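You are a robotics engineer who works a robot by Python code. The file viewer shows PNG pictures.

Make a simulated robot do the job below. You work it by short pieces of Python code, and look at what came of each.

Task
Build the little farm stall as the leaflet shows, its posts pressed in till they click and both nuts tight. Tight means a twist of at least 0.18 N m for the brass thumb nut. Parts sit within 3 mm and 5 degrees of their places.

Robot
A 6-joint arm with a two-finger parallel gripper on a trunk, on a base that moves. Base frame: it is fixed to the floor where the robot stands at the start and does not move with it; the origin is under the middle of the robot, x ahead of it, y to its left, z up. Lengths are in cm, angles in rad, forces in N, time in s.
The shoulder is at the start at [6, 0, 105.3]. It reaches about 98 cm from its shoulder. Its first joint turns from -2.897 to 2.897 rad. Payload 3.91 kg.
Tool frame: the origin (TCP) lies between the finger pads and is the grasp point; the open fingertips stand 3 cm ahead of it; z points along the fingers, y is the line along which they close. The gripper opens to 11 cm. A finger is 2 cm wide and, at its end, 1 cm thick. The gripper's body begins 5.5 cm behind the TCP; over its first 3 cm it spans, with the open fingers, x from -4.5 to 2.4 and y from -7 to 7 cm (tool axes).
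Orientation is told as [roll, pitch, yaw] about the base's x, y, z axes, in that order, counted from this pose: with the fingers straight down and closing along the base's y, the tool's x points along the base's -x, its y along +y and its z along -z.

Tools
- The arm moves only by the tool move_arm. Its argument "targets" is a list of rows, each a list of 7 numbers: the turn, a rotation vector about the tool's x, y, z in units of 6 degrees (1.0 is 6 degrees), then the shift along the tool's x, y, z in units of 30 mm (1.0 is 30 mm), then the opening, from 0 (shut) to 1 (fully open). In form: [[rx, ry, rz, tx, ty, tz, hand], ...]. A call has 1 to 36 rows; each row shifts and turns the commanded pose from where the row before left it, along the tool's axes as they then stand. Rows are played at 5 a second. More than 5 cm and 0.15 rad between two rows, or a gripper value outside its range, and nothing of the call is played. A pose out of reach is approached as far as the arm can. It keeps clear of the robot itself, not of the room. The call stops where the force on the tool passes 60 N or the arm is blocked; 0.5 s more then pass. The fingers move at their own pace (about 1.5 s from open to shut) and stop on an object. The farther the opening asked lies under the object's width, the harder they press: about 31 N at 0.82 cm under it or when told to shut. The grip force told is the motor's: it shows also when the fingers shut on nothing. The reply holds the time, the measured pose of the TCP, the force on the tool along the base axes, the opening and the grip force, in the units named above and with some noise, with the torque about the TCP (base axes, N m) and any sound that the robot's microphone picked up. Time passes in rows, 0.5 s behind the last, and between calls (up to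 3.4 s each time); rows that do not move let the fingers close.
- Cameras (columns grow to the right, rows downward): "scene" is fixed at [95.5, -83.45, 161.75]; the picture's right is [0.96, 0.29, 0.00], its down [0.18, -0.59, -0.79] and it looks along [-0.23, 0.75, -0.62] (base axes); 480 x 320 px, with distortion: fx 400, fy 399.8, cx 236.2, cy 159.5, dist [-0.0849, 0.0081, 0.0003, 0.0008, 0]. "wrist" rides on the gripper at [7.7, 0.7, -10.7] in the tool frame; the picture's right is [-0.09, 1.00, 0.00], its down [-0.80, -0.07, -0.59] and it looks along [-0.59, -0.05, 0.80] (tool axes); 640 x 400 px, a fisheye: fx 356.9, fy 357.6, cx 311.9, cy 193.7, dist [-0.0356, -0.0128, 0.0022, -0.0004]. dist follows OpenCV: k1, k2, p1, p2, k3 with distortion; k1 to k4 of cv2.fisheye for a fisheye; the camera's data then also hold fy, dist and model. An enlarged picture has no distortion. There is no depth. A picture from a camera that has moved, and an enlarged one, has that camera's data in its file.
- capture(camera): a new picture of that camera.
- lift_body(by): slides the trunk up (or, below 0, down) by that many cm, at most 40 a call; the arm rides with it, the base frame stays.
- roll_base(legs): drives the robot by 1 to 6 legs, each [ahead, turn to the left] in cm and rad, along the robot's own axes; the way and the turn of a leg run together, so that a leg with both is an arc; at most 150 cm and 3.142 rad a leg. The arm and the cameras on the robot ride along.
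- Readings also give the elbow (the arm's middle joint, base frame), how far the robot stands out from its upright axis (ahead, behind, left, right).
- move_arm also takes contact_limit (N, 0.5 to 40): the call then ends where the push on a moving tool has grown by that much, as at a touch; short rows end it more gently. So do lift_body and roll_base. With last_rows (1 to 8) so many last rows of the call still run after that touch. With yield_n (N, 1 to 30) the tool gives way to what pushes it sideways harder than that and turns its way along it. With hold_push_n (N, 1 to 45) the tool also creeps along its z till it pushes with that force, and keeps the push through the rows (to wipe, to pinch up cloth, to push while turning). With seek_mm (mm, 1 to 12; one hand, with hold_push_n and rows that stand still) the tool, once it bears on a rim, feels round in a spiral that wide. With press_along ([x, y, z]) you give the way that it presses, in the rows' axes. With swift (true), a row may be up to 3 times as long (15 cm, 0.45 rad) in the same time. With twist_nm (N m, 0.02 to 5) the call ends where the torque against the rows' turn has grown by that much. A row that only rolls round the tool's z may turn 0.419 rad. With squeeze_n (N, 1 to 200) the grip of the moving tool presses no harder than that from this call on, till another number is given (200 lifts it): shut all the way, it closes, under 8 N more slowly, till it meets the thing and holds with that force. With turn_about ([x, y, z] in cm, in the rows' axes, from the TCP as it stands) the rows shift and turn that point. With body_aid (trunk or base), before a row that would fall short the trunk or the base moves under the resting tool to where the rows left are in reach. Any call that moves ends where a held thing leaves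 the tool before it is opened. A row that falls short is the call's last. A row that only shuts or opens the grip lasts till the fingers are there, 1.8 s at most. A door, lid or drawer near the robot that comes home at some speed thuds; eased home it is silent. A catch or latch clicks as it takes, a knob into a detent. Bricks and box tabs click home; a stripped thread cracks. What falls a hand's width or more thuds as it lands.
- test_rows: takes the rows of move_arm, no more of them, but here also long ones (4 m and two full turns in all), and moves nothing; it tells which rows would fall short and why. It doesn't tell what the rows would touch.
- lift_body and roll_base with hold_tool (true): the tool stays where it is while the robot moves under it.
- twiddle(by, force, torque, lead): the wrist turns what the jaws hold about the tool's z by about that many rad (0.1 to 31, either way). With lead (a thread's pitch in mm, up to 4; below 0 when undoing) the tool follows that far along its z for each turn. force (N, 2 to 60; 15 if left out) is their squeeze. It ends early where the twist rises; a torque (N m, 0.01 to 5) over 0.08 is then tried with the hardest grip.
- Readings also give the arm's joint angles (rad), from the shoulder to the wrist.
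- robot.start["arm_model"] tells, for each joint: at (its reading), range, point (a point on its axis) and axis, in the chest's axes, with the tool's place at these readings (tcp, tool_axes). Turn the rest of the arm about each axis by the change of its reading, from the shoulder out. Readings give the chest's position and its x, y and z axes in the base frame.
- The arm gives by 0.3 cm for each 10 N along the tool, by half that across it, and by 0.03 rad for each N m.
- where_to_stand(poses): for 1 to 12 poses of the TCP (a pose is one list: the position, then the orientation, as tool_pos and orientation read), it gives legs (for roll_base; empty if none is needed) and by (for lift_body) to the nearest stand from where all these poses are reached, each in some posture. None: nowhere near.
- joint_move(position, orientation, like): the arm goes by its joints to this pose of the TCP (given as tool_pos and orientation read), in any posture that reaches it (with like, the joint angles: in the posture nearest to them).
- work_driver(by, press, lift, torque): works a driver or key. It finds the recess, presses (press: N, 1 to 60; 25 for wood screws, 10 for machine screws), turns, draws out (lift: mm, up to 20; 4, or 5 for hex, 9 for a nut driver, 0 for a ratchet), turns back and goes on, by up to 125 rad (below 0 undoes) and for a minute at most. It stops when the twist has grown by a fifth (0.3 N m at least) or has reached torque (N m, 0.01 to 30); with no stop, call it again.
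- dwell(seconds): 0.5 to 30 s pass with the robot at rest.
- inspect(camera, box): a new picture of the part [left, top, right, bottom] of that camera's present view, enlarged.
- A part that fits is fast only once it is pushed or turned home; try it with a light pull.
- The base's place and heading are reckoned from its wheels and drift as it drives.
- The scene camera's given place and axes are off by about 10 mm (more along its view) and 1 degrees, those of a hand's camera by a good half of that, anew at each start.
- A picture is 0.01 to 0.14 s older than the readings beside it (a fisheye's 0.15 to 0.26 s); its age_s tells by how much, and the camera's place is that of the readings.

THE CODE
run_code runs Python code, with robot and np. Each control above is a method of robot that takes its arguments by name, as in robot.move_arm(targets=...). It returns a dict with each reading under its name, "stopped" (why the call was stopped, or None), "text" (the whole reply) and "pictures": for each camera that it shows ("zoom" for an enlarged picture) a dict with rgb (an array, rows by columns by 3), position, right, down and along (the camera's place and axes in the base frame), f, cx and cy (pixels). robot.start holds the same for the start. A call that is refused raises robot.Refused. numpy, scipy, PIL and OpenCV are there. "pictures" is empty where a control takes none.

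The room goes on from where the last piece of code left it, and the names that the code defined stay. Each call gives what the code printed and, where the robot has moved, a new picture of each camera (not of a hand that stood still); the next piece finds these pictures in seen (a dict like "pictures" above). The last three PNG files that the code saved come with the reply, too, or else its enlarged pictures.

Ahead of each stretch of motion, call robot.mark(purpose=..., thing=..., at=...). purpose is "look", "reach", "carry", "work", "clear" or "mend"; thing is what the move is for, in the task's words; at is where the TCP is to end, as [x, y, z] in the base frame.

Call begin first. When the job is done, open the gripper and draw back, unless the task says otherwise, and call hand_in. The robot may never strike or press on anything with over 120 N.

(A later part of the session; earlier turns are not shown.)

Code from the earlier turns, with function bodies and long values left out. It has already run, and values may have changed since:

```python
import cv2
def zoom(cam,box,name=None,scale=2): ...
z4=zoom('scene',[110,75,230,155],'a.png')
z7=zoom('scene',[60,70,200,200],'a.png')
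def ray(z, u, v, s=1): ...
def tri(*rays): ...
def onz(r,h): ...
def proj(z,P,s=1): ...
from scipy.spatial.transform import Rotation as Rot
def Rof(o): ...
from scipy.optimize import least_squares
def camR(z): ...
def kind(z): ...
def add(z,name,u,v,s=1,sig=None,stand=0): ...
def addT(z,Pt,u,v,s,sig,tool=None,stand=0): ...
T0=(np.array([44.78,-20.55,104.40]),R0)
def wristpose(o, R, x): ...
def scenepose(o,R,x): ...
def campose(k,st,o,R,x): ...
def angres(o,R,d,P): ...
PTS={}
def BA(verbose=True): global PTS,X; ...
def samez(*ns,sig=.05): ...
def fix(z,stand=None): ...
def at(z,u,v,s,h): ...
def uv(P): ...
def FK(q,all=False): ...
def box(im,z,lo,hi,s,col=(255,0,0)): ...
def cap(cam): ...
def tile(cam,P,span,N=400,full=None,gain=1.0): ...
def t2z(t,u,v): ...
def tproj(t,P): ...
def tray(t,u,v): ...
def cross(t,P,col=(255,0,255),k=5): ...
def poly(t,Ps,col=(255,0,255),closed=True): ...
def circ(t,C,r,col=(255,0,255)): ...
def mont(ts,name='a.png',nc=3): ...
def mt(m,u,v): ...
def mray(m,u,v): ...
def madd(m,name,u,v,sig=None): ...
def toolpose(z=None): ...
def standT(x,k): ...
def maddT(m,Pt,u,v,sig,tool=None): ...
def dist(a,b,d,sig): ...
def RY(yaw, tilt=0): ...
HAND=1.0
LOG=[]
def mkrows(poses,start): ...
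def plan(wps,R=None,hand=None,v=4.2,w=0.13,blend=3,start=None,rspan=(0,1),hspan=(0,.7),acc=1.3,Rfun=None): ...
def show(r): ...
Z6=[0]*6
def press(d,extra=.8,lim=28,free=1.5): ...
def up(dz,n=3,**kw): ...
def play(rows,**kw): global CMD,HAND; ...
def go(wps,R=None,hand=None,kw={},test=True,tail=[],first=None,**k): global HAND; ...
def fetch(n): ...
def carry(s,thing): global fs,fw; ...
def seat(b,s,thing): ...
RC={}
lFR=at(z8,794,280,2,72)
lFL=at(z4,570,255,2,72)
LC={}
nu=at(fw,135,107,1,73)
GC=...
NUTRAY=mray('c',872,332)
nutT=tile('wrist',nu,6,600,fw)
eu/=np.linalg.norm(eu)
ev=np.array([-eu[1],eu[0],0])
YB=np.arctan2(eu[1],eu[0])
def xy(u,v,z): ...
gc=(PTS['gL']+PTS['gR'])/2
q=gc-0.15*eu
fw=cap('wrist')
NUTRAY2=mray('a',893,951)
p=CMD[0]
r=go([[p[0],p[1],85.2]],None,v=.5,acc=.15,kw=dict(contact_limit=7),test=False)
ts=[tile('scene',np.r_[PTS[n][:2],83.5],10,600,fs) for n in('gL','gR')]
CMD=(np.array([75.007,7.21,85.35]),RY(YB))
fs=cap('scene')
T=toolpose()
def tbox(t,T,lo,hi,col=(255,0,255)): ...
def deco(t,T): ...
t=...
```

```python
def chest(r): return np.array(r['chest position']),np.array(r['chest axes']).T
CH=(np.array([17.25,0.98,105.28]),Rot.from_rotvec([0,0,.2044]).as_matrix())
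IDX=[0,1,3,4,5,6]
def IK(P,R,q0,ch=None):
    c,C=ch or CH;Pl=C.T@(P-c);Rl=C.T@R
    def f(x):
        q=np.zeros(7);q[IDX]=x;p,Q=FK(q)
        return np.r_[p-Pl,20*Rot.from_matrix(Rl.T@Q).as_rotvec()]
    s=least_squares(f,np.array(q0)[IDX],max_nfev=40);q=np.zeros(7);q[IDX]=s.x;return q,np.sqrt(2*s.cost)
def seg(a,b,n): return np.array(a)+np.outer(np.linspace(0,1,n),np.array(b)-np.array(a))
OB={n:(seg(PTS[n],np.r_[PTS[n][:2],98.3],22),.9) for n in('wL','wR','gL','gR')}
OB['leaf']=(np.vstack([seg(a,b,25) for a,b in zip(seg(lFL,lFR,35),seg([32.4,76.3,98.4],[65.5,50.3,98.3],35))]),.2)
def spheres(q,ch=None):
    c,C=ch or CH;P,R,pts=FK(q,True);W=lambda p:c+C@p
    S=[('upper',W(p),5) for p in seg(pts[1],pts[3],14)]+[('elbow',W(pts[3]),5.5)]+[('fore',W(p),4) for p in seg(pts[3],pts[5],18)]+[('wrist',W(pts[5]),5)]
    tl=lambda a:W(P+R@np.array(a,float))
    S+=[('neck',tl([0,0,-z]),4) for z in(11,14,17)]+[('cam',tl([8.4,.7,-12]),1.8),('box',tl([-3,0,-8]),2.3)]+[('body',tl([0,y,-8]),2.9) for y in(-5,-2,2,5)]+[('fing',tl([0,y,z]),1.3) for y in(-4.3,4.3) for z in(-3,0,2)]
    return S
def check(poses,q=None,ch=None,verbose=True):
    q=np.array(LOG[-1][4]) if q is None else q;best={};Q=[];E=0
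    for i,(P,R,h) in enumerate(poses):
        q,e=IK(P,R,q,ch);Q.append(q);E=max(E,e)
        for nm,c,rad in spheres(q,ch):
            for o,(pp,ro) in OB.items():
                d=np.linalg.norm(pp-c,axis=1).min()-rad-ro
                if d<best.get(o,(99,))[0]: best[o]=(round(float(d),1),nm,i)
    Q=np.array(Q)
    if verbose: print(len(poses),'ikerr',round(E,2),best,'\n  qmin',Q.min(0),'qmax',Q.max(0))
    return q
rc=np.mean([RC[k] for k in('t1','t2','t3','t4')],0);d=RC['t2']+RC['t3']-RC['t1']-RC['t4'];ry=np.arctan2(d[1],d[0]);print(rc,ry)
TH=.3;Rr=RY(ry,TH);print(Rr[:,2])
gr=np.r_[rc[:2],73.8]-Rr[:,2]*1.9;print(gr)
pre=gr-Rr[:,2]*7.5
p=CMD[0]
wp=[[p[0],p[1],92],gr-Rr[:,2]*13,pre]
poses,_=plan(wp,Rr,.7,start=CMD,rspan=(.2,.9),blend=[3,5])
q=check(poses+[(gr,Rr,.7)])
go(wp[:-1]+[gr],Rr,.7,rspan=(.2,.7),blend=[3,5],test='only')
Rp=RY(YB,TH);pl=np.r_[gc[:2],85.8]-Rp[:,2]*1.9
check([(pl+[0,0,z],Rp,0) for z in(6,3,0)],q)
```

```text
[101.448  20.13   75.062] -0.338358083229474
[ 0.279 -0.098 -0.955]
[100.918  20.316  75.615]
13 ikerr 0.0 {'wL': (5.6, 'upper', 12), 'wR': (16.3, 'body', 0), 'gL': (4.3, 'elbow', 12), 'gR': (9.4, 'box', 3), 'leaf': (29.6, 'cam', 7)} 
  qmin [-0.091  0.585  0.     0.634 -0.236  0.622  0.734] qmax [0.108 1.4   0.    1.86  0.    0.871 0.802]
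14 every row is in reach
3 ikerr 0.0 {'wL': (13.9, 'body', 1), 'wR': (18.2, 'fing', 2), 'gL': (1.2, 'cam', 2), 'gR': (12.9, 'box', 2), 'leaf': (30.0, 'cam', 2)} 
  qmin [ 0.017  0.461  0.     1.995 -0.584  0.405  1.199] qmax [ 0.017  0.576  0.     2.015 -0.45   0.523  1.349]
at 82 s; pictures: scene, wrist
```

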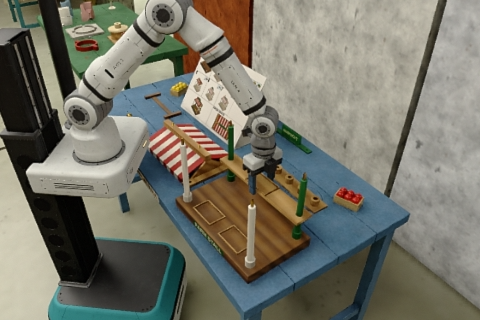

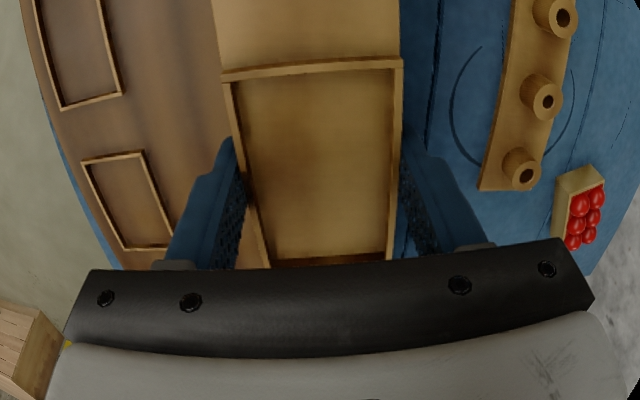

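```python
gr=np.r_[rc[:2],74.35]-Rr[:,2]*2.1+0.3*np.array([np.cos(ry),np.sin(ry),0]);print(gr)
p=CMD[0]
robot.mark(purpose='clear',thing='shelf',at=[p[0],p[1],91])
play([Z6+[0.7]])
robot.mark(purpose='reach',thing='red crate',at=list(gr))
r=go([[p[0],p[1],92.5],gr-Rr[:,2]*12,gr],Rr,.7,rspan=(.2,.7),blend=[3,6],acc=.9,v=3.6)
fw=cap('wrist');fs=cap('scene');T=toolpose(fw)
def rect(c,yaw,a,b):
    e1=np.array([np.cos(yaw),np.sin(yaw),0]);e2=np.array([-e1[1],e1[0],0])
    return [np.array(c)+i*a/2*e1+j*b/2*e2 for i,j in((-1,-1),(1,-1),(1,1),(-1,1))]
ts=[tile('wrist',rc,14,600,fw),tile('scene',rc,14,600,fs),tile('scene',np.r_[gc[:2],84.5],14,600,fs)]
for t in ts[:2]: poly(t,rect(rc,ry,8.4,5))
poly(ts[2],rect(np.r_[gc[:2],84.55],YB,9.34,5.85))
mont(ts,'a.png',2)
```

```text
[101.145  20.236  76.356]
t 83.1 stop None | tcp [74.852  7.274 85.389] rpy [ 0.001 -0.004 -0.637] | read [74.79, 7.15, 85.33] F [0.7, 1.3, 0.1] M [0.04, -0.06, 0.0] w 7.75 ff 0.0 q [0.11, 0.672, 0.0, 1.869, -0.005, 0.599, 0.737]
   >> mean force: [0.48, -0.14, 0.75]
   >> joints allow a turn about the tool's z of: [2.269, -3.665]
   cmd [75.007  7.21  85.35 ] [ 0.     0.    -0.638]
t 86.8 stop None | tcp [100.875  20.5    76.262] rpy [-0.003 -0.301 -0.339] | read [100.91, 20.33, 76.22] F [-0.1, -0.4, -0.4] M [-0.04, 0.0, 0.0] w 7.75 ff 0.0 q [-0.066, 1.393, 0.0, 0.63, -0.225, 0.885, 0.735]
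   >> joints allow a turn about the tool's z of: [2.269, -3.665]
   cmd [101.145  20.236  76.356] [ 0.    -0.3   -0.338]
at 87 s; pictures: scene, wrist, a.png
```

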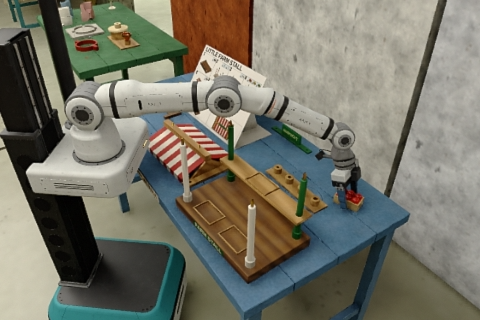

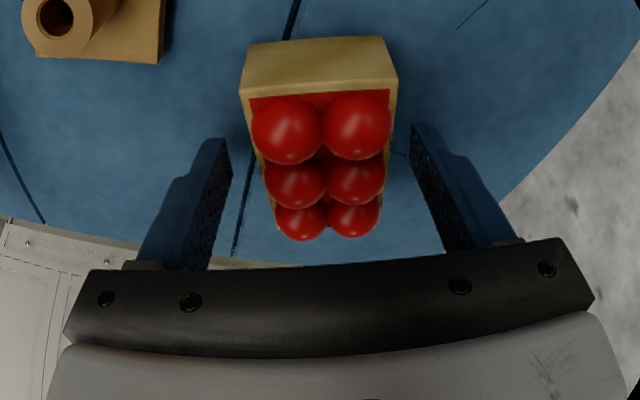

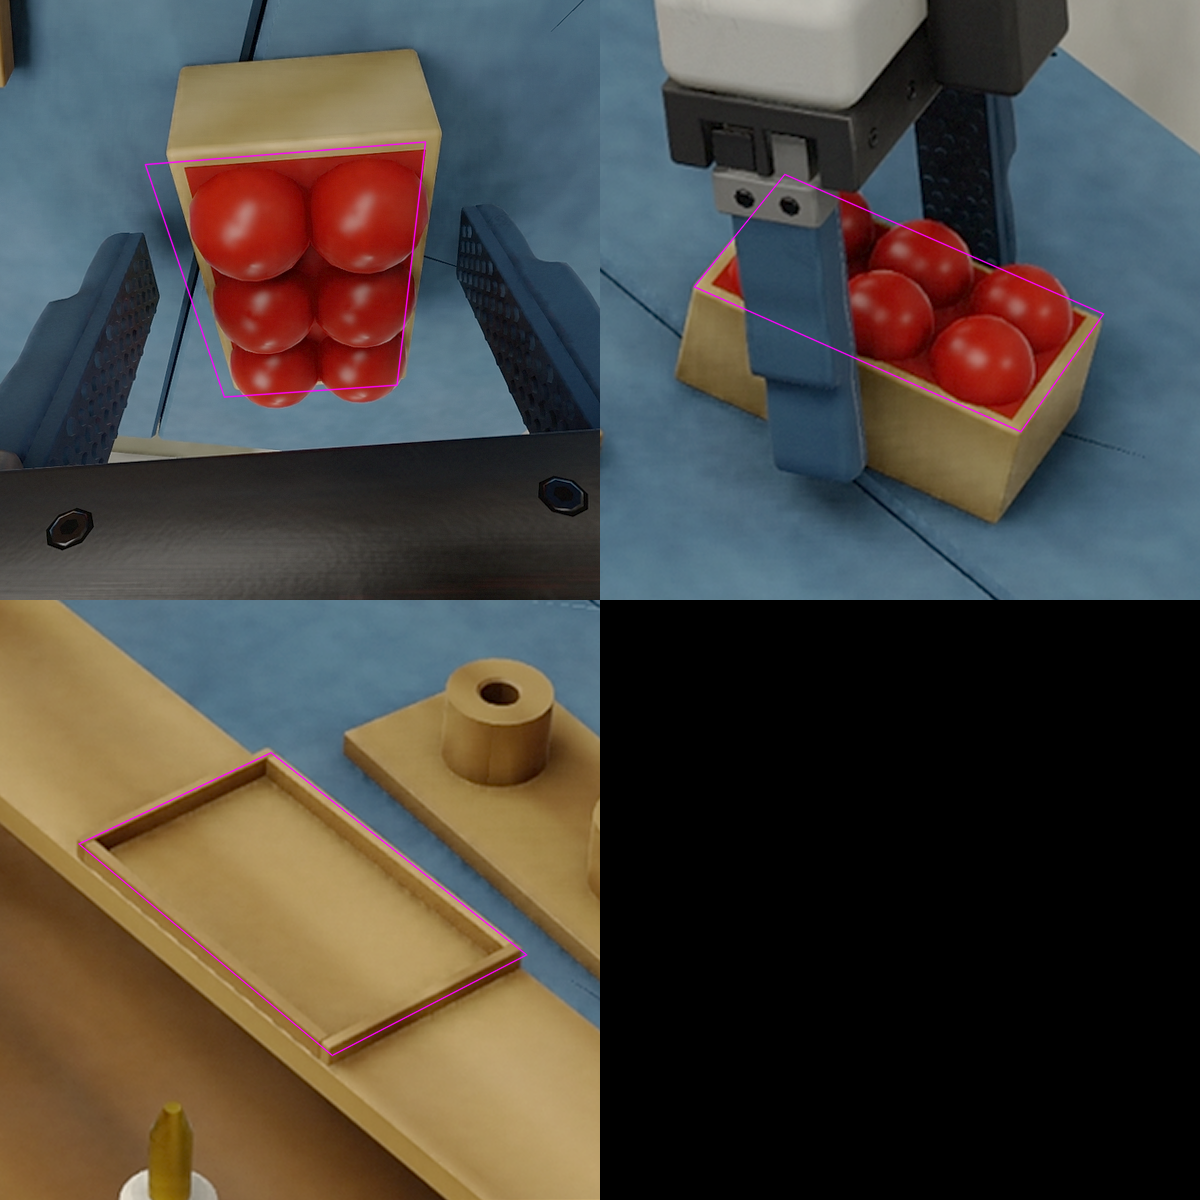

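```python
r=play([Z6+[0]])
assert 4.5<r['grip_width']<5.3
off=RY(ry).T@(gr-np.r_[rc[:2],72.0])
hov=np.r_[gc[:2],85.5]+RY(YB)@off
robot.mark(purpose='carry',thing='red crate',at=list(hov-[0,0,1.4]))
wp=[gr+[-1.5,0,12],hov+7*ev+[0,0,3.5],hov+[0,0,2.5],hov]
poses,_=plan(wp,Rp,start=CMD,rspan=(.15,.7),blend=[6,5,2]);check(poses)
r=go(wp,Rp,rspan=(.15,.7),blend=[6,5,2],acc=.8,v=3.6)
fw=cap('wrist');fs=cap('scene');T=toolpose(fw)
c=np.r_[gc[:2],86]
ts=[tile('wrist',c-2.5*eu,11,700,fw),tile('scene',c,13,700,fs)]
mont(ts,'a.png',2)
```

```text
t 88.0 stop None | tcp [101.025  20.498  76.235] rpy [-0.005 -0.301 -0.333] | read [100.94, 20.33, 76.17] F [-0.1, -0.2, -0.2] M [-0.01, -0.02, 0.03] w 4.91 ff 31.2 q [-0.065, 1.395, 0.0, 0.63, -0.223, 0.883, 0.728]
   >> mean force: [0.02, -0.19, 0.12]
   >> joints allow a turn about the tool's z of: [2.269, -3.665]
   cmd [101.145  20.236  76.356] [ 0.    -0.3   -0.338]
13 ikerr 0.0 {'wL': (6.2, 'upper', 0), 'wR': (18.0, 'fing', 11), 'gL': (1.5, 'cam', 12), 'gR': (12.3, 'fing', 7), 'leaf': (27.5, 'cam', 7)} 
  qmin [-0.075  0.501  0.     0.647 -0.523  0.448  0.729] qmax [ 0.02   1.372  0.     2.005 -0.219  0.906  1.279]
t 91.6 stop None | tcp [74.514  7.46  89.773] rpy [-0.    -0.305 -0.638] | read [74.73, 7.33, 89.56] F [-0.5, 0.0, 0.1] M [-0.02, -0.03, 0.02] w 4.91 ff 30.3 q [0.021, 0.534, 0.0, 2.012, -0.543, 0.442, 1.297]
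   >> joints allow a turn about the tool's z of: [1.745, -4.189]
   cmd [74.87   7.311 89.856] [ 0.    -0.3   -0.638]
at 92 s; pictures: scene, wrist, a.png
```

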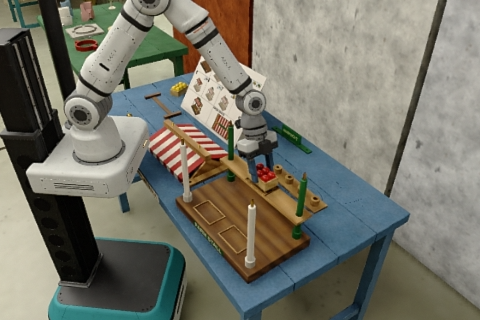

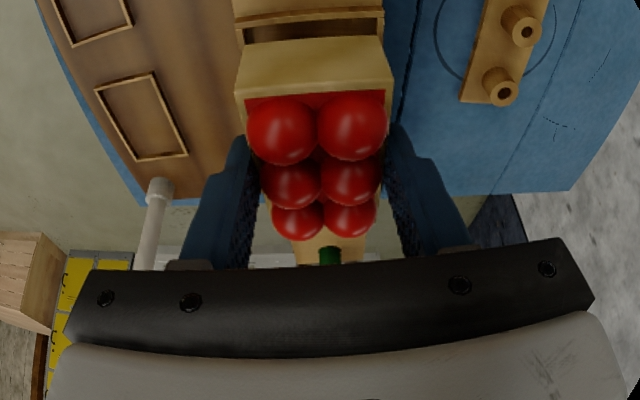

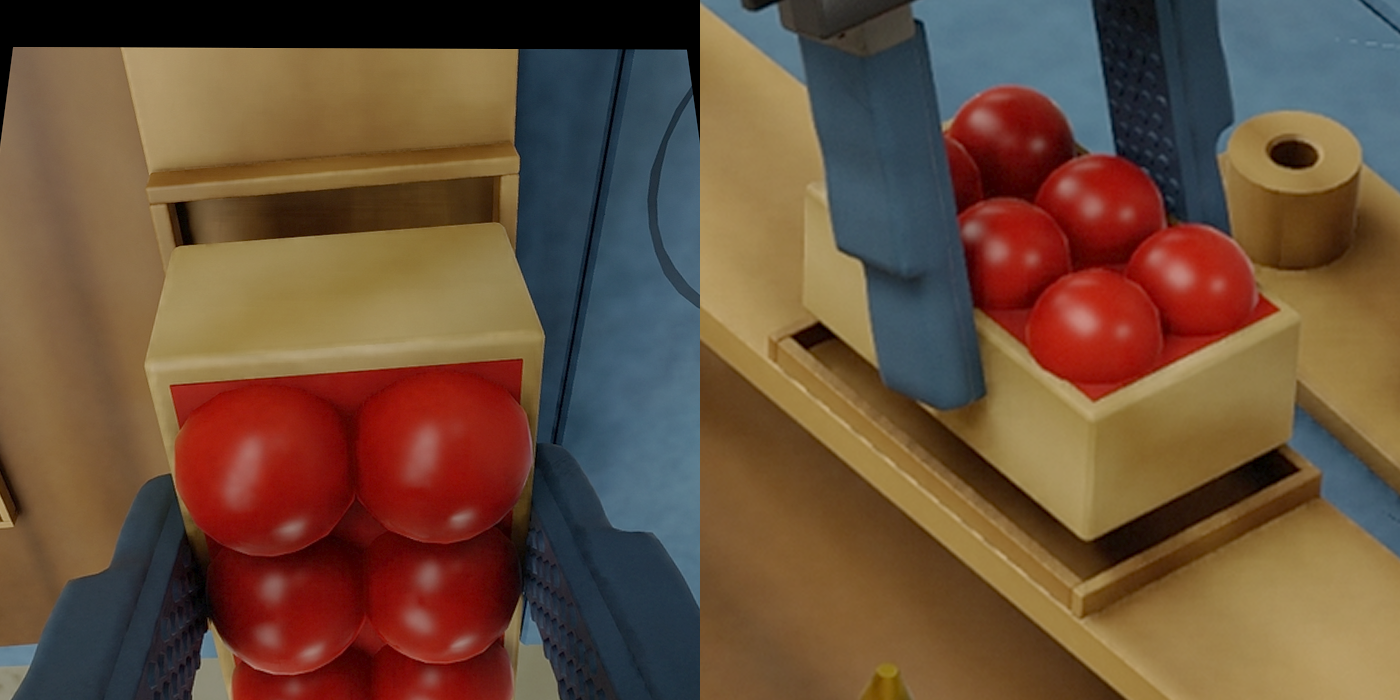

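```python
def relfit(obs,A0,B0,yaw,m='a',dims=None):
    # obs: (obj 'A' held / 'B' target, local point or function of dims, u, v)
    rs=[]
    for ob,lp,u,v,*mm in obs:
        t,a,b=mt(mm[0] if mm else m,u,v);rs.append((kind(t['z']),*tray(t,a,b)))
    d0,ds=dims if dims else (np.zeros(0),np.zeros(0))
    Ry=Rot.from_rotvec([0,0,yaw]).as_matrix()
    def f(x):
        r=[x[0:3]/1,x[3:6]/[.02,.03,.05],x[6:9]/[.5,.5,.15],x[9:12]/[.004,.004,.01],x[12:15]/.2,x[15:18]/.005,(x[18:]-d0)/ds]
        for (ob,lp,*_),(k,o,d) in zip(obs,rs):
            i=0 if ob=='A' else 6
            l=lp(x[18:]) if callable(lp) else lp
            P=(A0 if ob=='A' else B0)+x[i:i+3]+Ry@Rot.from_rotvec(x[i+3:i+6]).apply(l)
            if k=='wrist': o=o+x[12:15];d=Rot.from_rotvec(x[15:18]).apply(d)
            r.append(np.cross(P-o,d)/.03)
        return np.concatenate(r)
    s=least_squares(f,np.r_[np.zeros(18),d0]);x=s.x
    C=np.linalg.inv(s.jac.T@s.jac);J=np.zeros((6,len(x)));J[:,6:12]=np.eye(6);J[:,:6]=-np.eye(6)
    d=B0+x[6:9]-A0-x[0:3]
    print('res',np.round(np.linalg.norm(s.fun[len(x):].reshape(-1,3),axis=1)*.03,2));print('A',A0+x[:3],x[3:6],'B',B0+x[6:9],x[9:12],'cam',x[12:18],'dims',x[18:])
    print('move',d,'local',Ry.T@d,'turn',x[9:12]-x[3:6],'sd',np.sqrt(np.diag(J@C@J.T)))
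    return d,Ry@(x[9:12]-x[3:6])
cr=lambda i,j,k:(lambda D:np.array([i*D[0]/2,j*D[1]/2,k*D[2]]))
fo=lambda i,j,w=0:(lambda D:np.array([i*(D[3]/2-w),j*(D[4]/2-w),0]))
DM=(np.array([8.4,5,3,9.34,5.85]),np.array([.1]*5))
obs=[('B',fo(-1,-1),147,189),('B',fo(-1,1),520,156),('B',fo(-1,-1,.3),171,203),('B',fo(-1,1,.3),501,176),
('A',cr(-1,-1,0),173,247),('A',cr(-1,1,0),503,221),('A',cr(-1,-1,1),144,364),('A',cr(-1,1,1),546,333),
('A',cr(-1,-1,0),803,307),('A',cr(1,-1,0),1088,544),('A',cr(1,1,0),1294,440),('A',cr(-1,-1,1),806,186),('A',cr(1,-1,1),1093,421),('A',cr(1,1,1),1302,316),
('B',fo(-1,-1),770,338),('B',fo(1,-1),1083,597),('B',fo(1,1),1323,473)]
d,rv=relfit(obs,np.r_[gc[:2],85.5],np.r_[gc[:2],84.6],YB,dims=DM)
```

```text
res [0.01 0.02 0.02 0.01 0.02 0.01 0.   0.02 0.02 0.03 0.02 0.01 0.01 0.04 0.02 0.01 0.02]
A [75.083  7.11  85.453] [ 0.005 -0.001 -0.008] B [75.025  7.239 84.555] [ 0.    -0.002  0.003] cam [ 0.069 -0.032 -0.037  0.002 -0.001 -0.   ] dims [8.399 4.947 2.914 9.282 5.777]
move [-0.058  0.129 -0.898] local [-0.123  0.069 -0.898] turn [-0.004 -0.001  0.01 ] sd [0.021 0.038 0.038 0.006 0.007 0.005]
at 92 s; pictures: none, as the robot has not moved
```

```python
def setdown(d,dyaw,depth,lim=5,step=.25,over=.15):
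    p,R=CMD;R2=Rot.from_rotvec([0,0,dyaw]).as_matrix()@R
    n=int(np.ceil((depth+over)/step));zs=np.linspace(0,depth+over,n+1)[1:]
    poses=[(p+[d[0],d[1],-z],R2,HAND) for z in zs]
    z0=toolpose()[0][2]
    r=play(mkrows(poses,CMD),contact_limit=lim)
    z1=toolpose()[0][2];print('sank',z0-z1,'of',depth)
    if r['stopped']: globals()['CMD']=(np.r_[poses[-1][0][:2],z1],R2)
    return r
r=setdown(d,.007,1.4)
ts=[tile('wrist',c-2.5*eu-[0,0,1],11,700),tile('scene',c,13,700)]
mont(ts,'a.png',2)
```

```text
t 93.6 stop stopped in row 7: the force on the tool changed by as much as was asked; the commanded pose now lies on the row's line, as far along as the tool got | tcp [74.6    7.597 88.486] rpy [-0.001 -0.305 -0.627] | read [74.63, 7.48, 88.4] F [0.1, 0.1, 0.3] M [0.01, 0.0, 0.01] w 4.91 ff 30.6 q [0.019, 0.559, 0.0, 2.018, -0.574, 0.415, 1.326]
   >> joints allow a turn about the tool's z of: [1.571, -4.363]
   >> stopped in row 7: the force on the tool changed by as much as was asked; the commanded pose now lies on the row's line, as far along as the tool got
   cmd [74.6    7.597 88.486] [-0.001 -0.305 -0.627]
sank 1.2875134721109305 of 1.4
at 94 s; pictures: scene, wrist, a.png
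```

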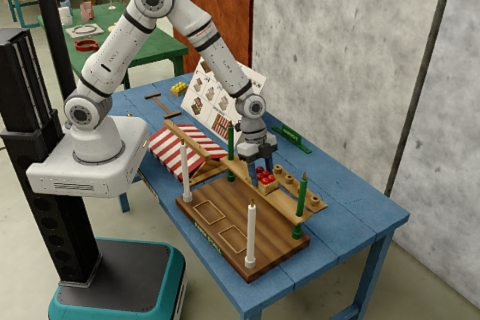

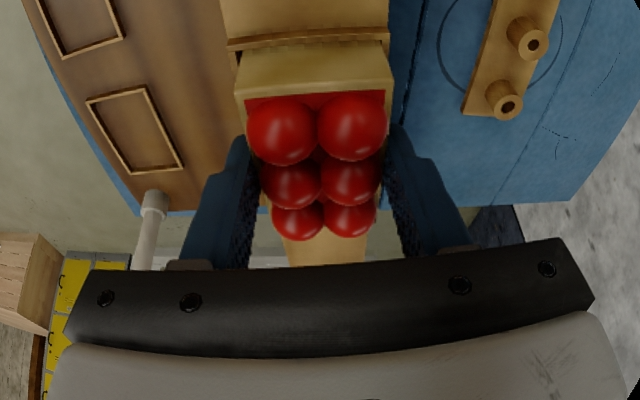

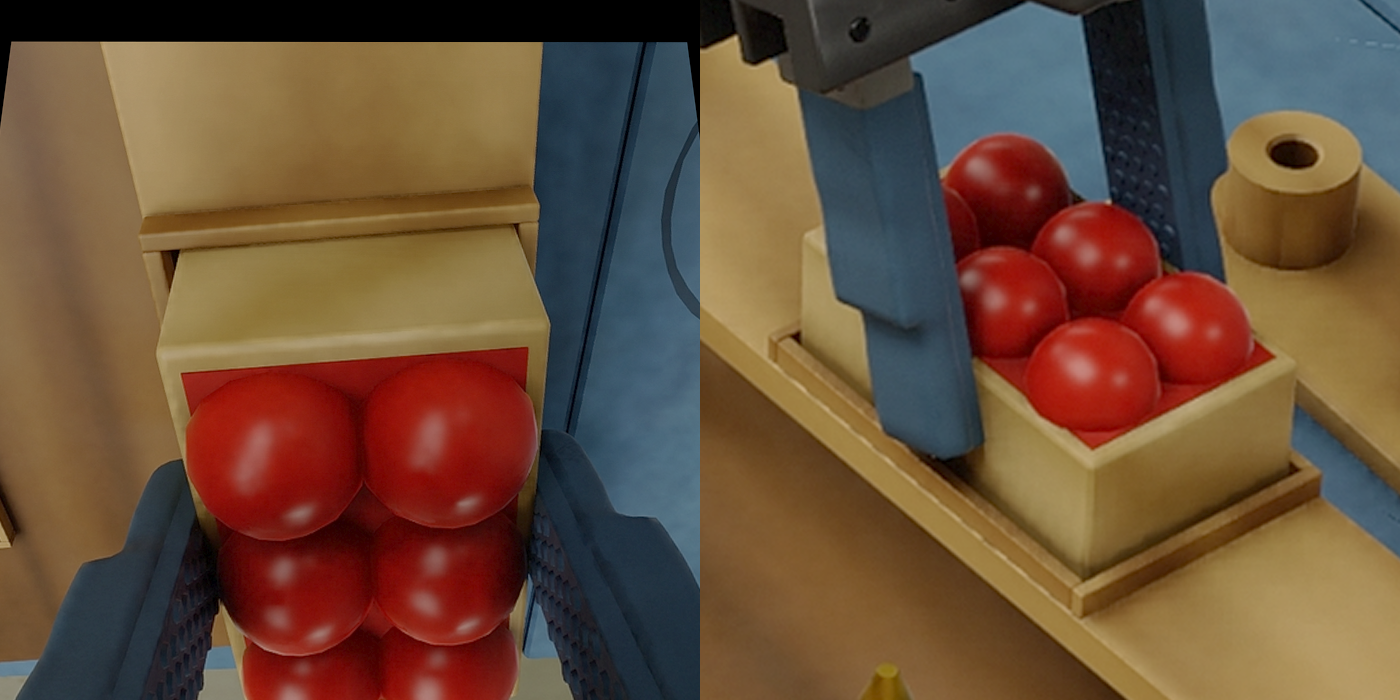

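```python
lc=(LC['t1']+LC['t3'])/2;ly=np.arctan2(*(LC['t3']-LC['t2'])[1::-1]);print(lc,ly)
p=CMD[0]
wp=[[p[0]+.8,p[1]-.6,107],xy(25,53,107),np.r_[lc[:2],100]-6*ev+3*eu,np.r_[lc[:2],83]]
poses,_=plan(wp,RY(ly),.7,start=CMD,rspan=(.17,.85),blend=[4,15,10]);check(poses+[(np.r_[lc[:2],76],RY(ly),0)])
go(wp,RY(ly),.7,rspan=(.17,.85),blend=[4,15,10],test='only')
```

```text
[16.888 77.214 74.622] 1.3406753479994447
33 ikerr 0.0 {'wL': (14.0, 'fing', 9), 'wR': (17.7, 'fing', 3), 'gL': (1.4, 'cam', 0), 'gR': (12.7, 'box', 1), 'leaf': (5.4, 'body', 32)} 
  qmin [-1.462  0.019  0.     0.602 -0.534  0.437  0.313] qmax [0.03  1.398 0.    2.179 0.    1.204 1.285]
32 every row is in reach
at 94 s; pictures: scene, wrist
```

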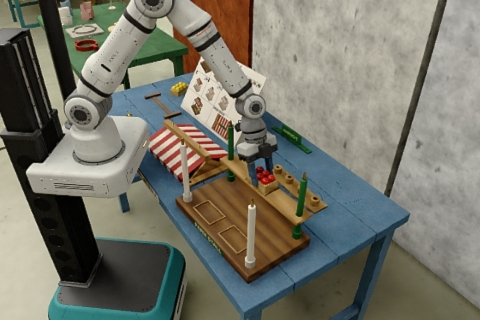

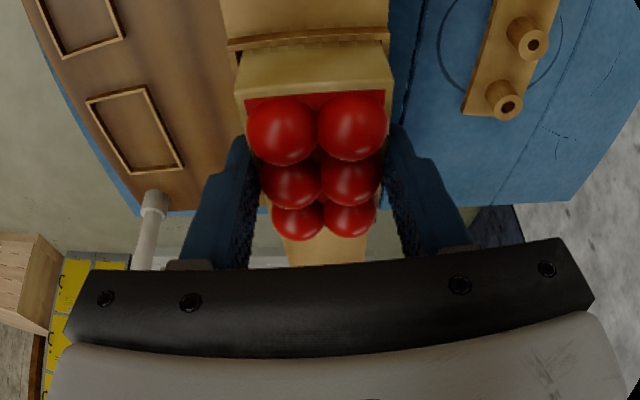

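```python
robot.mark(purpose='clear',thing='red crate',at=[p[0],p[1],105])
play([Z6+[0.68]])
gl=np.r_[lc[:2]+[.15,0],76.15]
robot.mark(purpose='reach',thing='yellow crate',at=list(gl))
wp=[[p[0]+.8,p[1]-.6,106],xy(25,53,106),np.r_[gl[:2],94]-2*ev,gl]
poses,_=plan(wp,RY(ly),.7,start=CMD,rspan=(.17,.8),blend=[4,12,10],acc=1.0,v=4.5);check(poses)
```

```text
t 94.4 stop None | tcp [74.617  7.598 88.453] rpy [-0.001 -0.305 -0.627] | read [74.65, 7.48, 88.37] F [0.2, 0.9, -0.1] M [0.0, 0.0, 0.01] w 7.51 ff 0.1 q [0.019, 0.56, 0.0, 2.016, -0.572, 0.415, 1.326]
   >> mean force: [-0.18, -0.27, -0.07]
   >> joints allow a turn about the tool's z of: [1.571, -4.363]
   cmd [74.812  7.44  88.486] [ 0.    -0.3   -0.631]
32 ikerr 0.0 {'wL': (13.5, 'fing', 8), 'wR': (17.6, 'fing', 4), 'gL': (1.4, 'cam', 0), 'gR': (12.6, 'box', 1), 'leaf': (5.1, 'body', 29)} 
  qmin [-1.455  0.033  0.     0.606 -0.539  0.433  0.277] qmax [0.03  1.394 0.    2.194 0.    1.202 1.291]
at 94 s; pictures: scene, wrist
```

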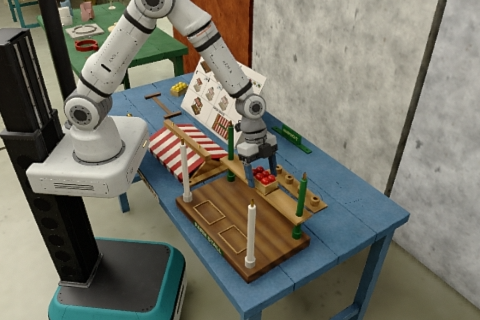

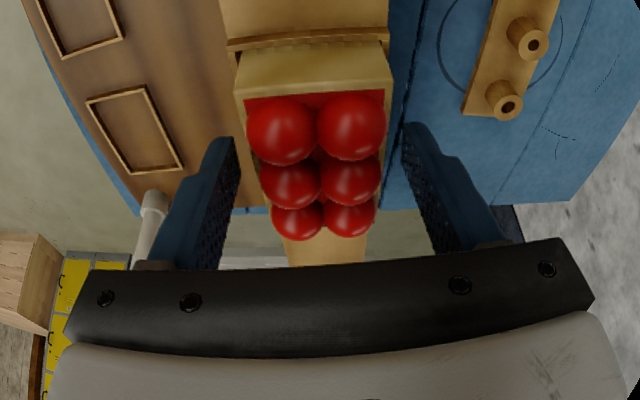

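```python
wp=[[p[0]+.8,p[1]-.6,106],xy(25,53,106),np.r_[gl[:2],94]-.5*ev,gl]
poses,_=plan(wp,RY(ly),.7,start=CMD,rspan=(.17,.8),blend=[4,12,10],acc=1.0,v=4.5);check(poses)
r=go(wp,RY(ly),.72,rspan=(.17,.8),blend=[4,12,10],acc=1.0,v=4.5)
fw=cap('wrist');fs=cap('scene');T=toolpose(fw)
gcn=(GC['t2']+GC['t4'])/2;gy=np.arctan2(*(GC['t2']-GC['t1'])[1::-1])
ts=[tile('wrist',lc,14,600,fw),tile('scene',lc,14,600,fs),tile('wrist',gcn,22,600,fw),tile('scene',np.r_[gc[:2],85.5],14,600,fs)]
for t in ts[:2]: poly(t,rect(lc,ly,8.4,5))
poly(ts[2],rect(gcn,gy,8.4,5))
mont(ts,'a.png',2)
```

```text
32 ikerr 0.0 {'wL': (13.5, 'fing', 8), 'wR': (17.6, 'fing', 4), 'gL': (1.4, 'cam', 0), 'gR': (12.6, 'box', 1), 'leaf': (4.4, 'fing', 24)} 
  qmin [-1.449  0.033  0.     0.606 -0.539  0.433  0.264] qmax [0.03  1.394 0.    2.192 0.    1.238 1.291]
t 101.3 stop None | tcp [16.552 77.021 76.164] rpy [ 0.001 -0.002  1.343] | read [16.69, 76.93, 76.09] F [0.2, -0.5, 0.2] M [0.0, 0.05, 0.01] w 7.81 ff 0.0 q [-1.45, 1.381, 0.0, 0.637, 0.0, 1.124, 0.314]
   >> joints allow a turn about the tool's z of: [2.618, -3.316]
   cmd [17.038 77.214 76.15 ] [0.    0.    1.341]
at 101 s; pictures: scene, wrist, a.png
```

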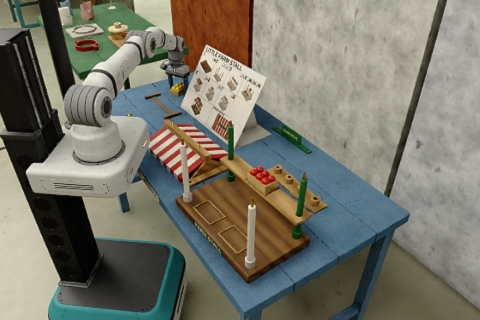

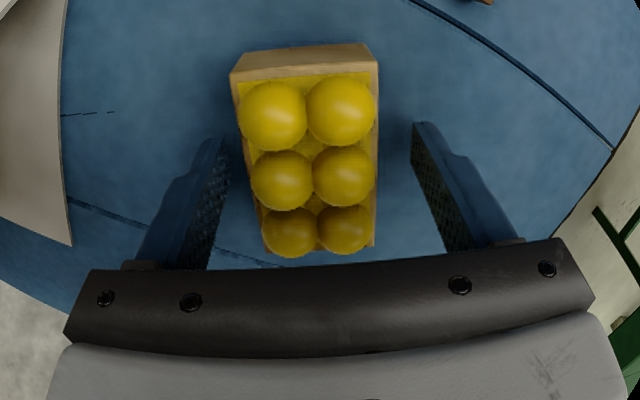

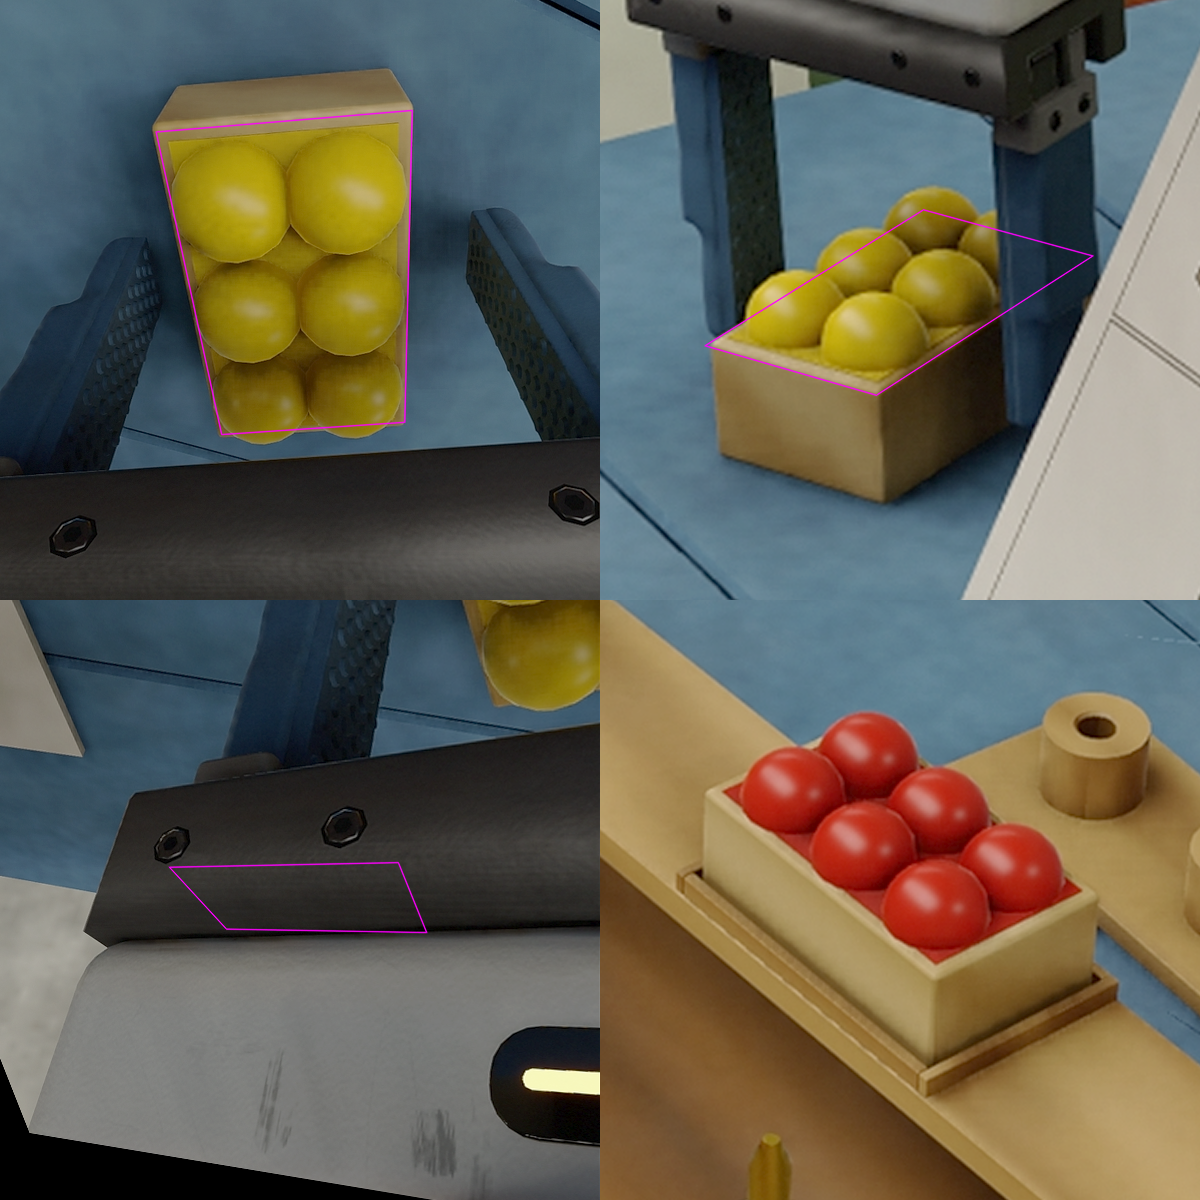

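```python
r=play([Z6+[0]])
assert 4.5<r['grip_width']<5.3
FR=np.mean([PTS['fR%d'%i] for i in(1,2,3,4)],0);FL=(PTS['fL2']+PTS['fL4'])/2;print(FR,FL,uv(FR),uv(FL))
hov=np.r_[FR[:2],81.65]-.1*eu
robot.mark(purpose='carry',thing='yellow crate',at=list(hov-[0,0,1.4]))
p=CMD[0]
wp=[np.r_[p[:2],92]-4*ev,xy(25,49,106),np.r_[hov[:2],106],hov]
K=dict(rspan=(.15,.72),blend=[8,12,8],acc=.9,v=4.5)
poses,_=plan(wp,RY(YB),start=CMD,**K);check(poses)
r=go(wp,RY(YB),**K)
fw=cap('wrist');fs=cap('scene');T=toolpose(fw)
c=FR+[0,0,1.4]
ts=[tile('wrist',c-2.5*eu,11,700,fw),tile('scene',c,13,700,fs)]
mont(ts,'a.png',2)
```

```text
t 102.6 stop None | tcp [16.604 77.067 76.142] rpy [ 0.001 -0.002  1.342] | read [16.74, 76.98, 76.07] F [0.6, -0.5, 0.0] M [0.02, 0.02, -0.02] w 4.89 ff 30.8 q [-1.45, 1.382, 0.0, 0.632, 0.0, 1.127, 0.314]
   >> mean force: [-0.01, 0.06, 0.13]
   >> joints allow a turn about the tool's z of: [2.618, -3.316]
   cmd [17.038 77.214 76.15 ] [0.    0.    1.341]
[71.66  -8.957 76.085] [60.772 -0.892 76.078] [62.897 35.488 76.085] [49.346 35.481 76.078]
36 ikerr 0.0 {'wL': (5.9, 'fing', 23), 'wR': (3.4, 'box', 31), 'gL': (4.3, 'fing', 22), 'gR': (9.8, 'body', 31), 'leaf': (5.1, 'body', 1)} 
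  qmin [-1.47  -0.039  0.     0.628  0.     0.488  0.303] qmax [0.429 1.376 0.    2.255 0.    1.147 0.783]
t 110.2 stop None | tcp [71.391 -8.925 81.792] rpy [-0.005  0.    -0.631] | read [71.4, -9.06, 81.71] F [-0.3, -0.6, -0.8] M [0.01, 0.01, -0.01] w 4.89 ff 31.3 q [0.435, 0.71, 0.0, 1.943, -0.007, 0.492, 0.41]
   >> joints allow a turn about the tool's z of: [2.618, -3.316]
   cmd [71.58  -8.898 81.65 ] [ 0.     0.    -0.638]
at 110 s; pictures: scene, wrist, a.png
```

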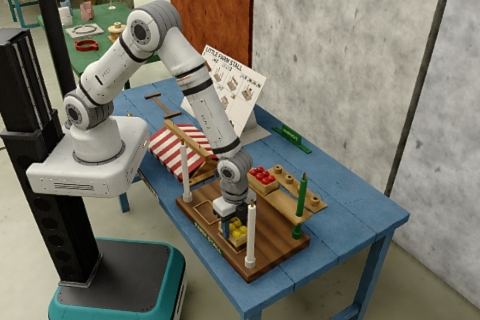

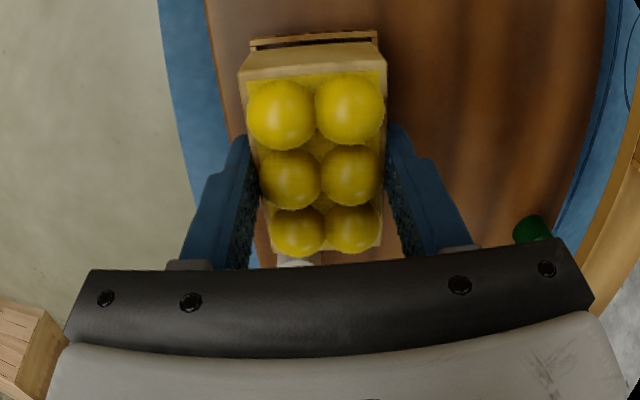

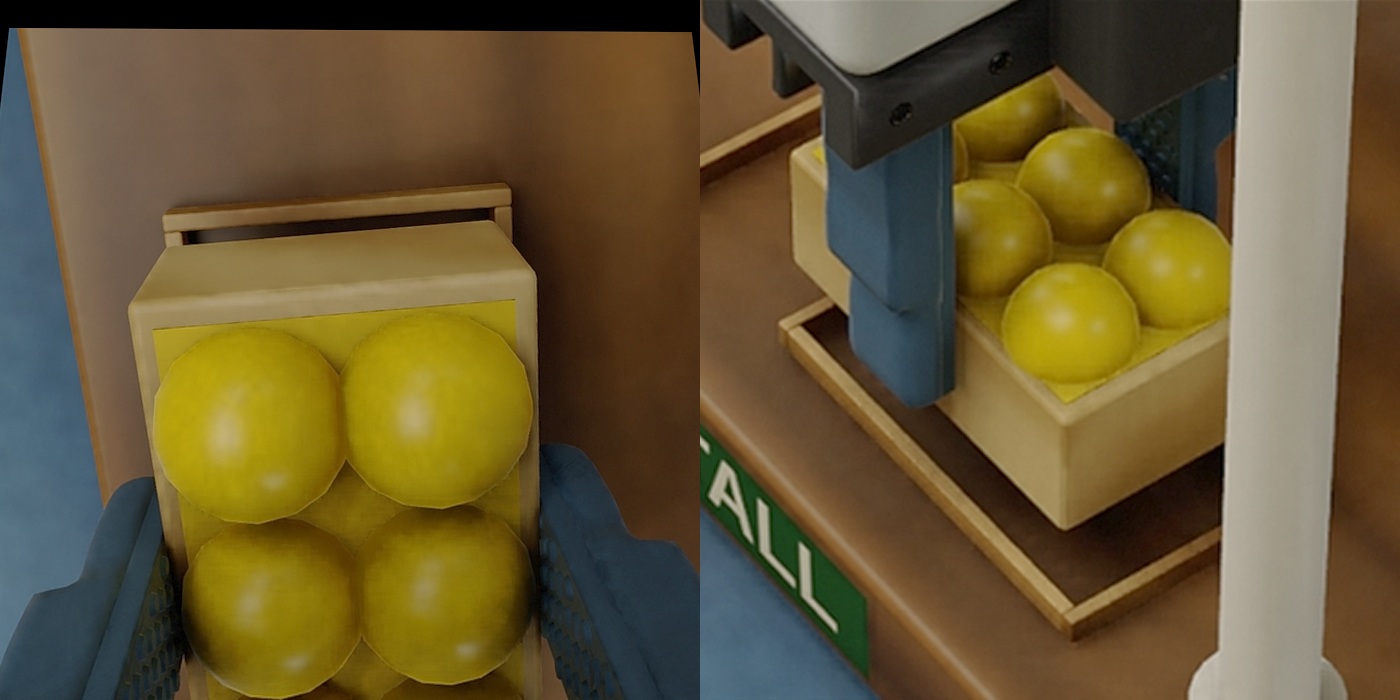

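```python
DM=(np.array([8.4,4.95,2.92,9.3,5.78]),np.array([.04]*5))
obs=[('B',fo(-1,-1),163,216),('B',fo(-1,1),511,189),('B',fo(-1,-1,.3),183,231),('B',fo(-1,1,.3),494,207),
('A',cr(-1,-1,0),164,248),('A',cr(-1,1,0),494,220),('A',cr(-1,-1,1),127,308),('A',cr(-1,1,1),537,271),
('A',cr(-1,-1,0),792,259),('A',cr(1,-1,0),1063,532),('A',cr(-1,-1,1),789,151),('A',cr(1,-1,1),1065,423),
('B',fo(-1,-1),777,325),('B',fo(1,-1),1073,626),('B',fo(1,-1,.3),1076,607)]
d,rv=relfit(obs,np.r_[FR[:2],77.3],FR,YB,dims=DM)
assert np.hypot(*d[:2])<.5 and abs(rv[2])<.03
r=setdown(d,rv[2]*.7,-d[2]+.5,over=.25)
ts=[tile('wrist',c-2.5*eu-[0,0,1],11,700),tile('scene',c,13,700)]
mont(ts,'a.png',2)
```

```text
res [0.01 0.02 0.01 0.01 0.01 0.02 0.01 0.01 0.01 0.01 0.01 0.01 0.02 0.01 0.01]
A [71.293 -8.902 77.743] [-0.008  0.008  0.01 ] B [71.609 -8.999 76.053] [ 0.    -0.001  0.004] cam [-0.101  0.024  0.107  0.     0.001  0.   ] dims [8.401 4.943 2.919 9.303 5.774]
move [ 0.316 -0.097 -1.69 ] local [ 0.312  0.11  -1.69 ] turn [ 0.009 -0.008 -0.006] sd [0.023 0.035 0.046 0.008 0.007 0.005]
t 112.4 stop stopped in row 9: the force on the tool changed by as much as was asked; the commanded pose now lies on the row's line, as far along as the tool got | tcp [71.932 -8.963 80.27 ] rpy [-0.002 -0.001 -0.641] | read [71.92, -9.02, 80.23] F [0.4, 0.0, 2.2] M [0.04, -0.04, 0.0] w 4.89 ff 30.9 q [0.433, 0.749, 0.0, 1.922, -0.005, 0.473, 0.421]
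   >> joints allow a turn about the tool's z of: [2.618, -3.316]
   >> stopped in row 9: the force on the tool changed by as much as was asked; the commanded pose now lies on the row's line, as far along as the tool got
   cmd [71.932 -8.963 80.27 ] [-0.002 -0.001 -0.641]
sank 1.521857873666022 of 2.1898827049512417
at 112 s; pictures: scene, wrist, a.png
```

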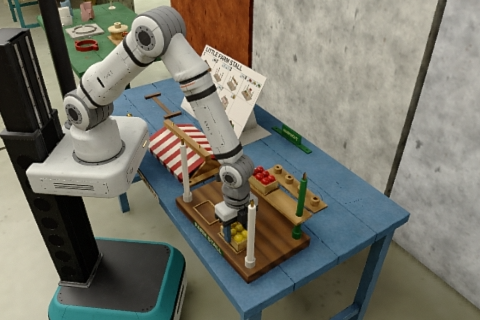

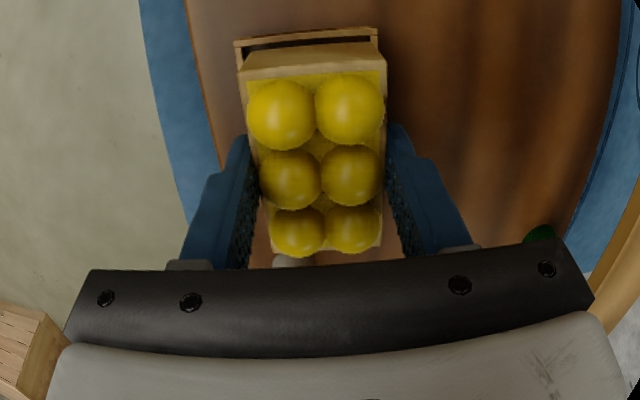

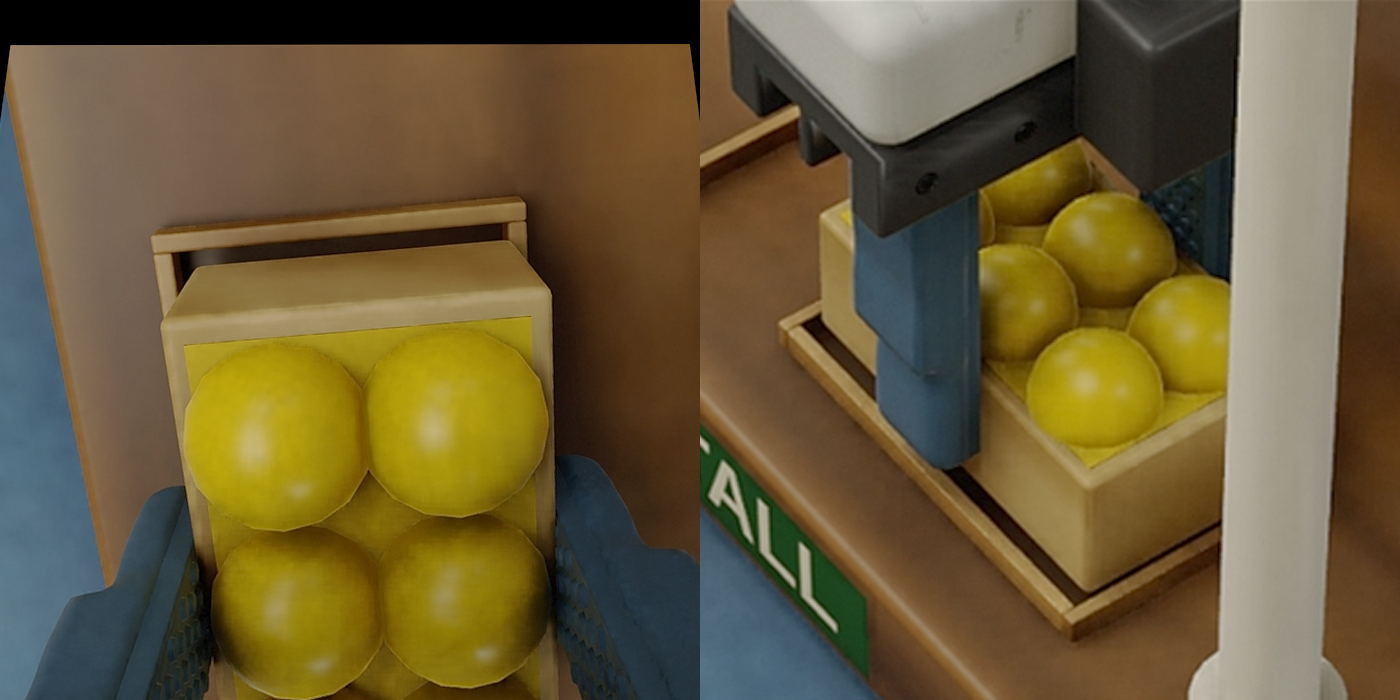

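```python
obs=[('B',fo(-1,-1),151,236),('B',fo(-1,1),526,202),('B',fo(-1,-1,.3),172,252),('B',fo(-1,1,.3),508,222),
('A',cr(-1,-1,0),196,266),('A',cr(-1,1,0),511,239),('A',cr(-1,-1,1),160,325),('A',cr(-1,1,1),552,289),
('A',cr(-1,-1,0),822,320),('A',cr(1,-1,0),1086,595),('A',cr(-1,-1,1),819,214),('A',cr(1,-1,1),1088,486),
('B',fo(-1,-1),777,325),('B',fo(1,-1),1073,626),('B',fo(1,-1,.3),1076,607)]
d,rv=relfit(obs,np.r_[FR[:2],76.1],FR,YB,dims=DM)
```

```text
res [0.01 0.01 0.02 0.02 0.02 0.01 0.02 0.01 0.02 0.02 0.02 0.02 0.02 0.01 0.01]
A [71.803 -8.931 76.201] [-0.007  0.005 -0.002] B [71.636 -9.025 76.105] [ 0.    -0.     0.003] cam [-0.118  0.027  0.004 -0.001  0.001 -0.   ] dims [8.387 4.917 2.934 9.302 5.81 ]
move [-0.167 -0.094 -0.097] local [-0.078 -0.175 -0.097] turn [ 0.007 -0.005  0.005] sd [0.023 0.034 0.045 0.008 0.007 0.004]
at 112 s; pictures: none, as the robot has not moved
```

```python
robot.mark(purpose='mend',thing='yellow crate',at=list(CMD[0]+[d[0],d[1],-.6]))
p,R=CMD
poses=[(p+[d[0]*1.1,d[1]*1.1,z],R,HAND) for z in(.05,0,-.2,-.4,-.6,-.8)]
z0=toolpose()[0][2]
r=play(mkrows(poses,CMD),contact_limit=5);z1=toolpose()[0][2];print(z0-z1)
if r['stopped']: CMD=(np.r_[poses[-1][0][:2],z1],R)
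ts=[tile('wrist',c-2.5*eu-[0,0,1],11,700),tile('scene',c,13,700)]
mont(ts,'a.png',2)
```

```text
t 114.3 stop stopped in row 6: the force on the tool changed by as much as was asked; the commanded pose now lies on the row's line, as far along as the tool got | tcp [71.638 -8.932 79.747] rpy [-0.003 -0.001 -0.641] | read [71.65, -9.19, 79.75] F [-0.8, -0.8, 1.6] M [0.02, -0.06, -0.04] w 4.89 ff 30.8 q [0.435, 0.757, 0.0, 1.929, -0.005, 0.457, 0.417]
   >> joints allow a turn about the tool's z of: [2.618, -3.316]
   >> stopped in row 6: the force on the tool changed by as much as was asked; the commanded pose now lies on the row's line, as far along as the tool got
   cmd [71.638 -8.932 79.747] [-0.003 -0.001 -0.641]
0.5229268190658729
at 114 s; pictures: scene, wrist, a.png
```

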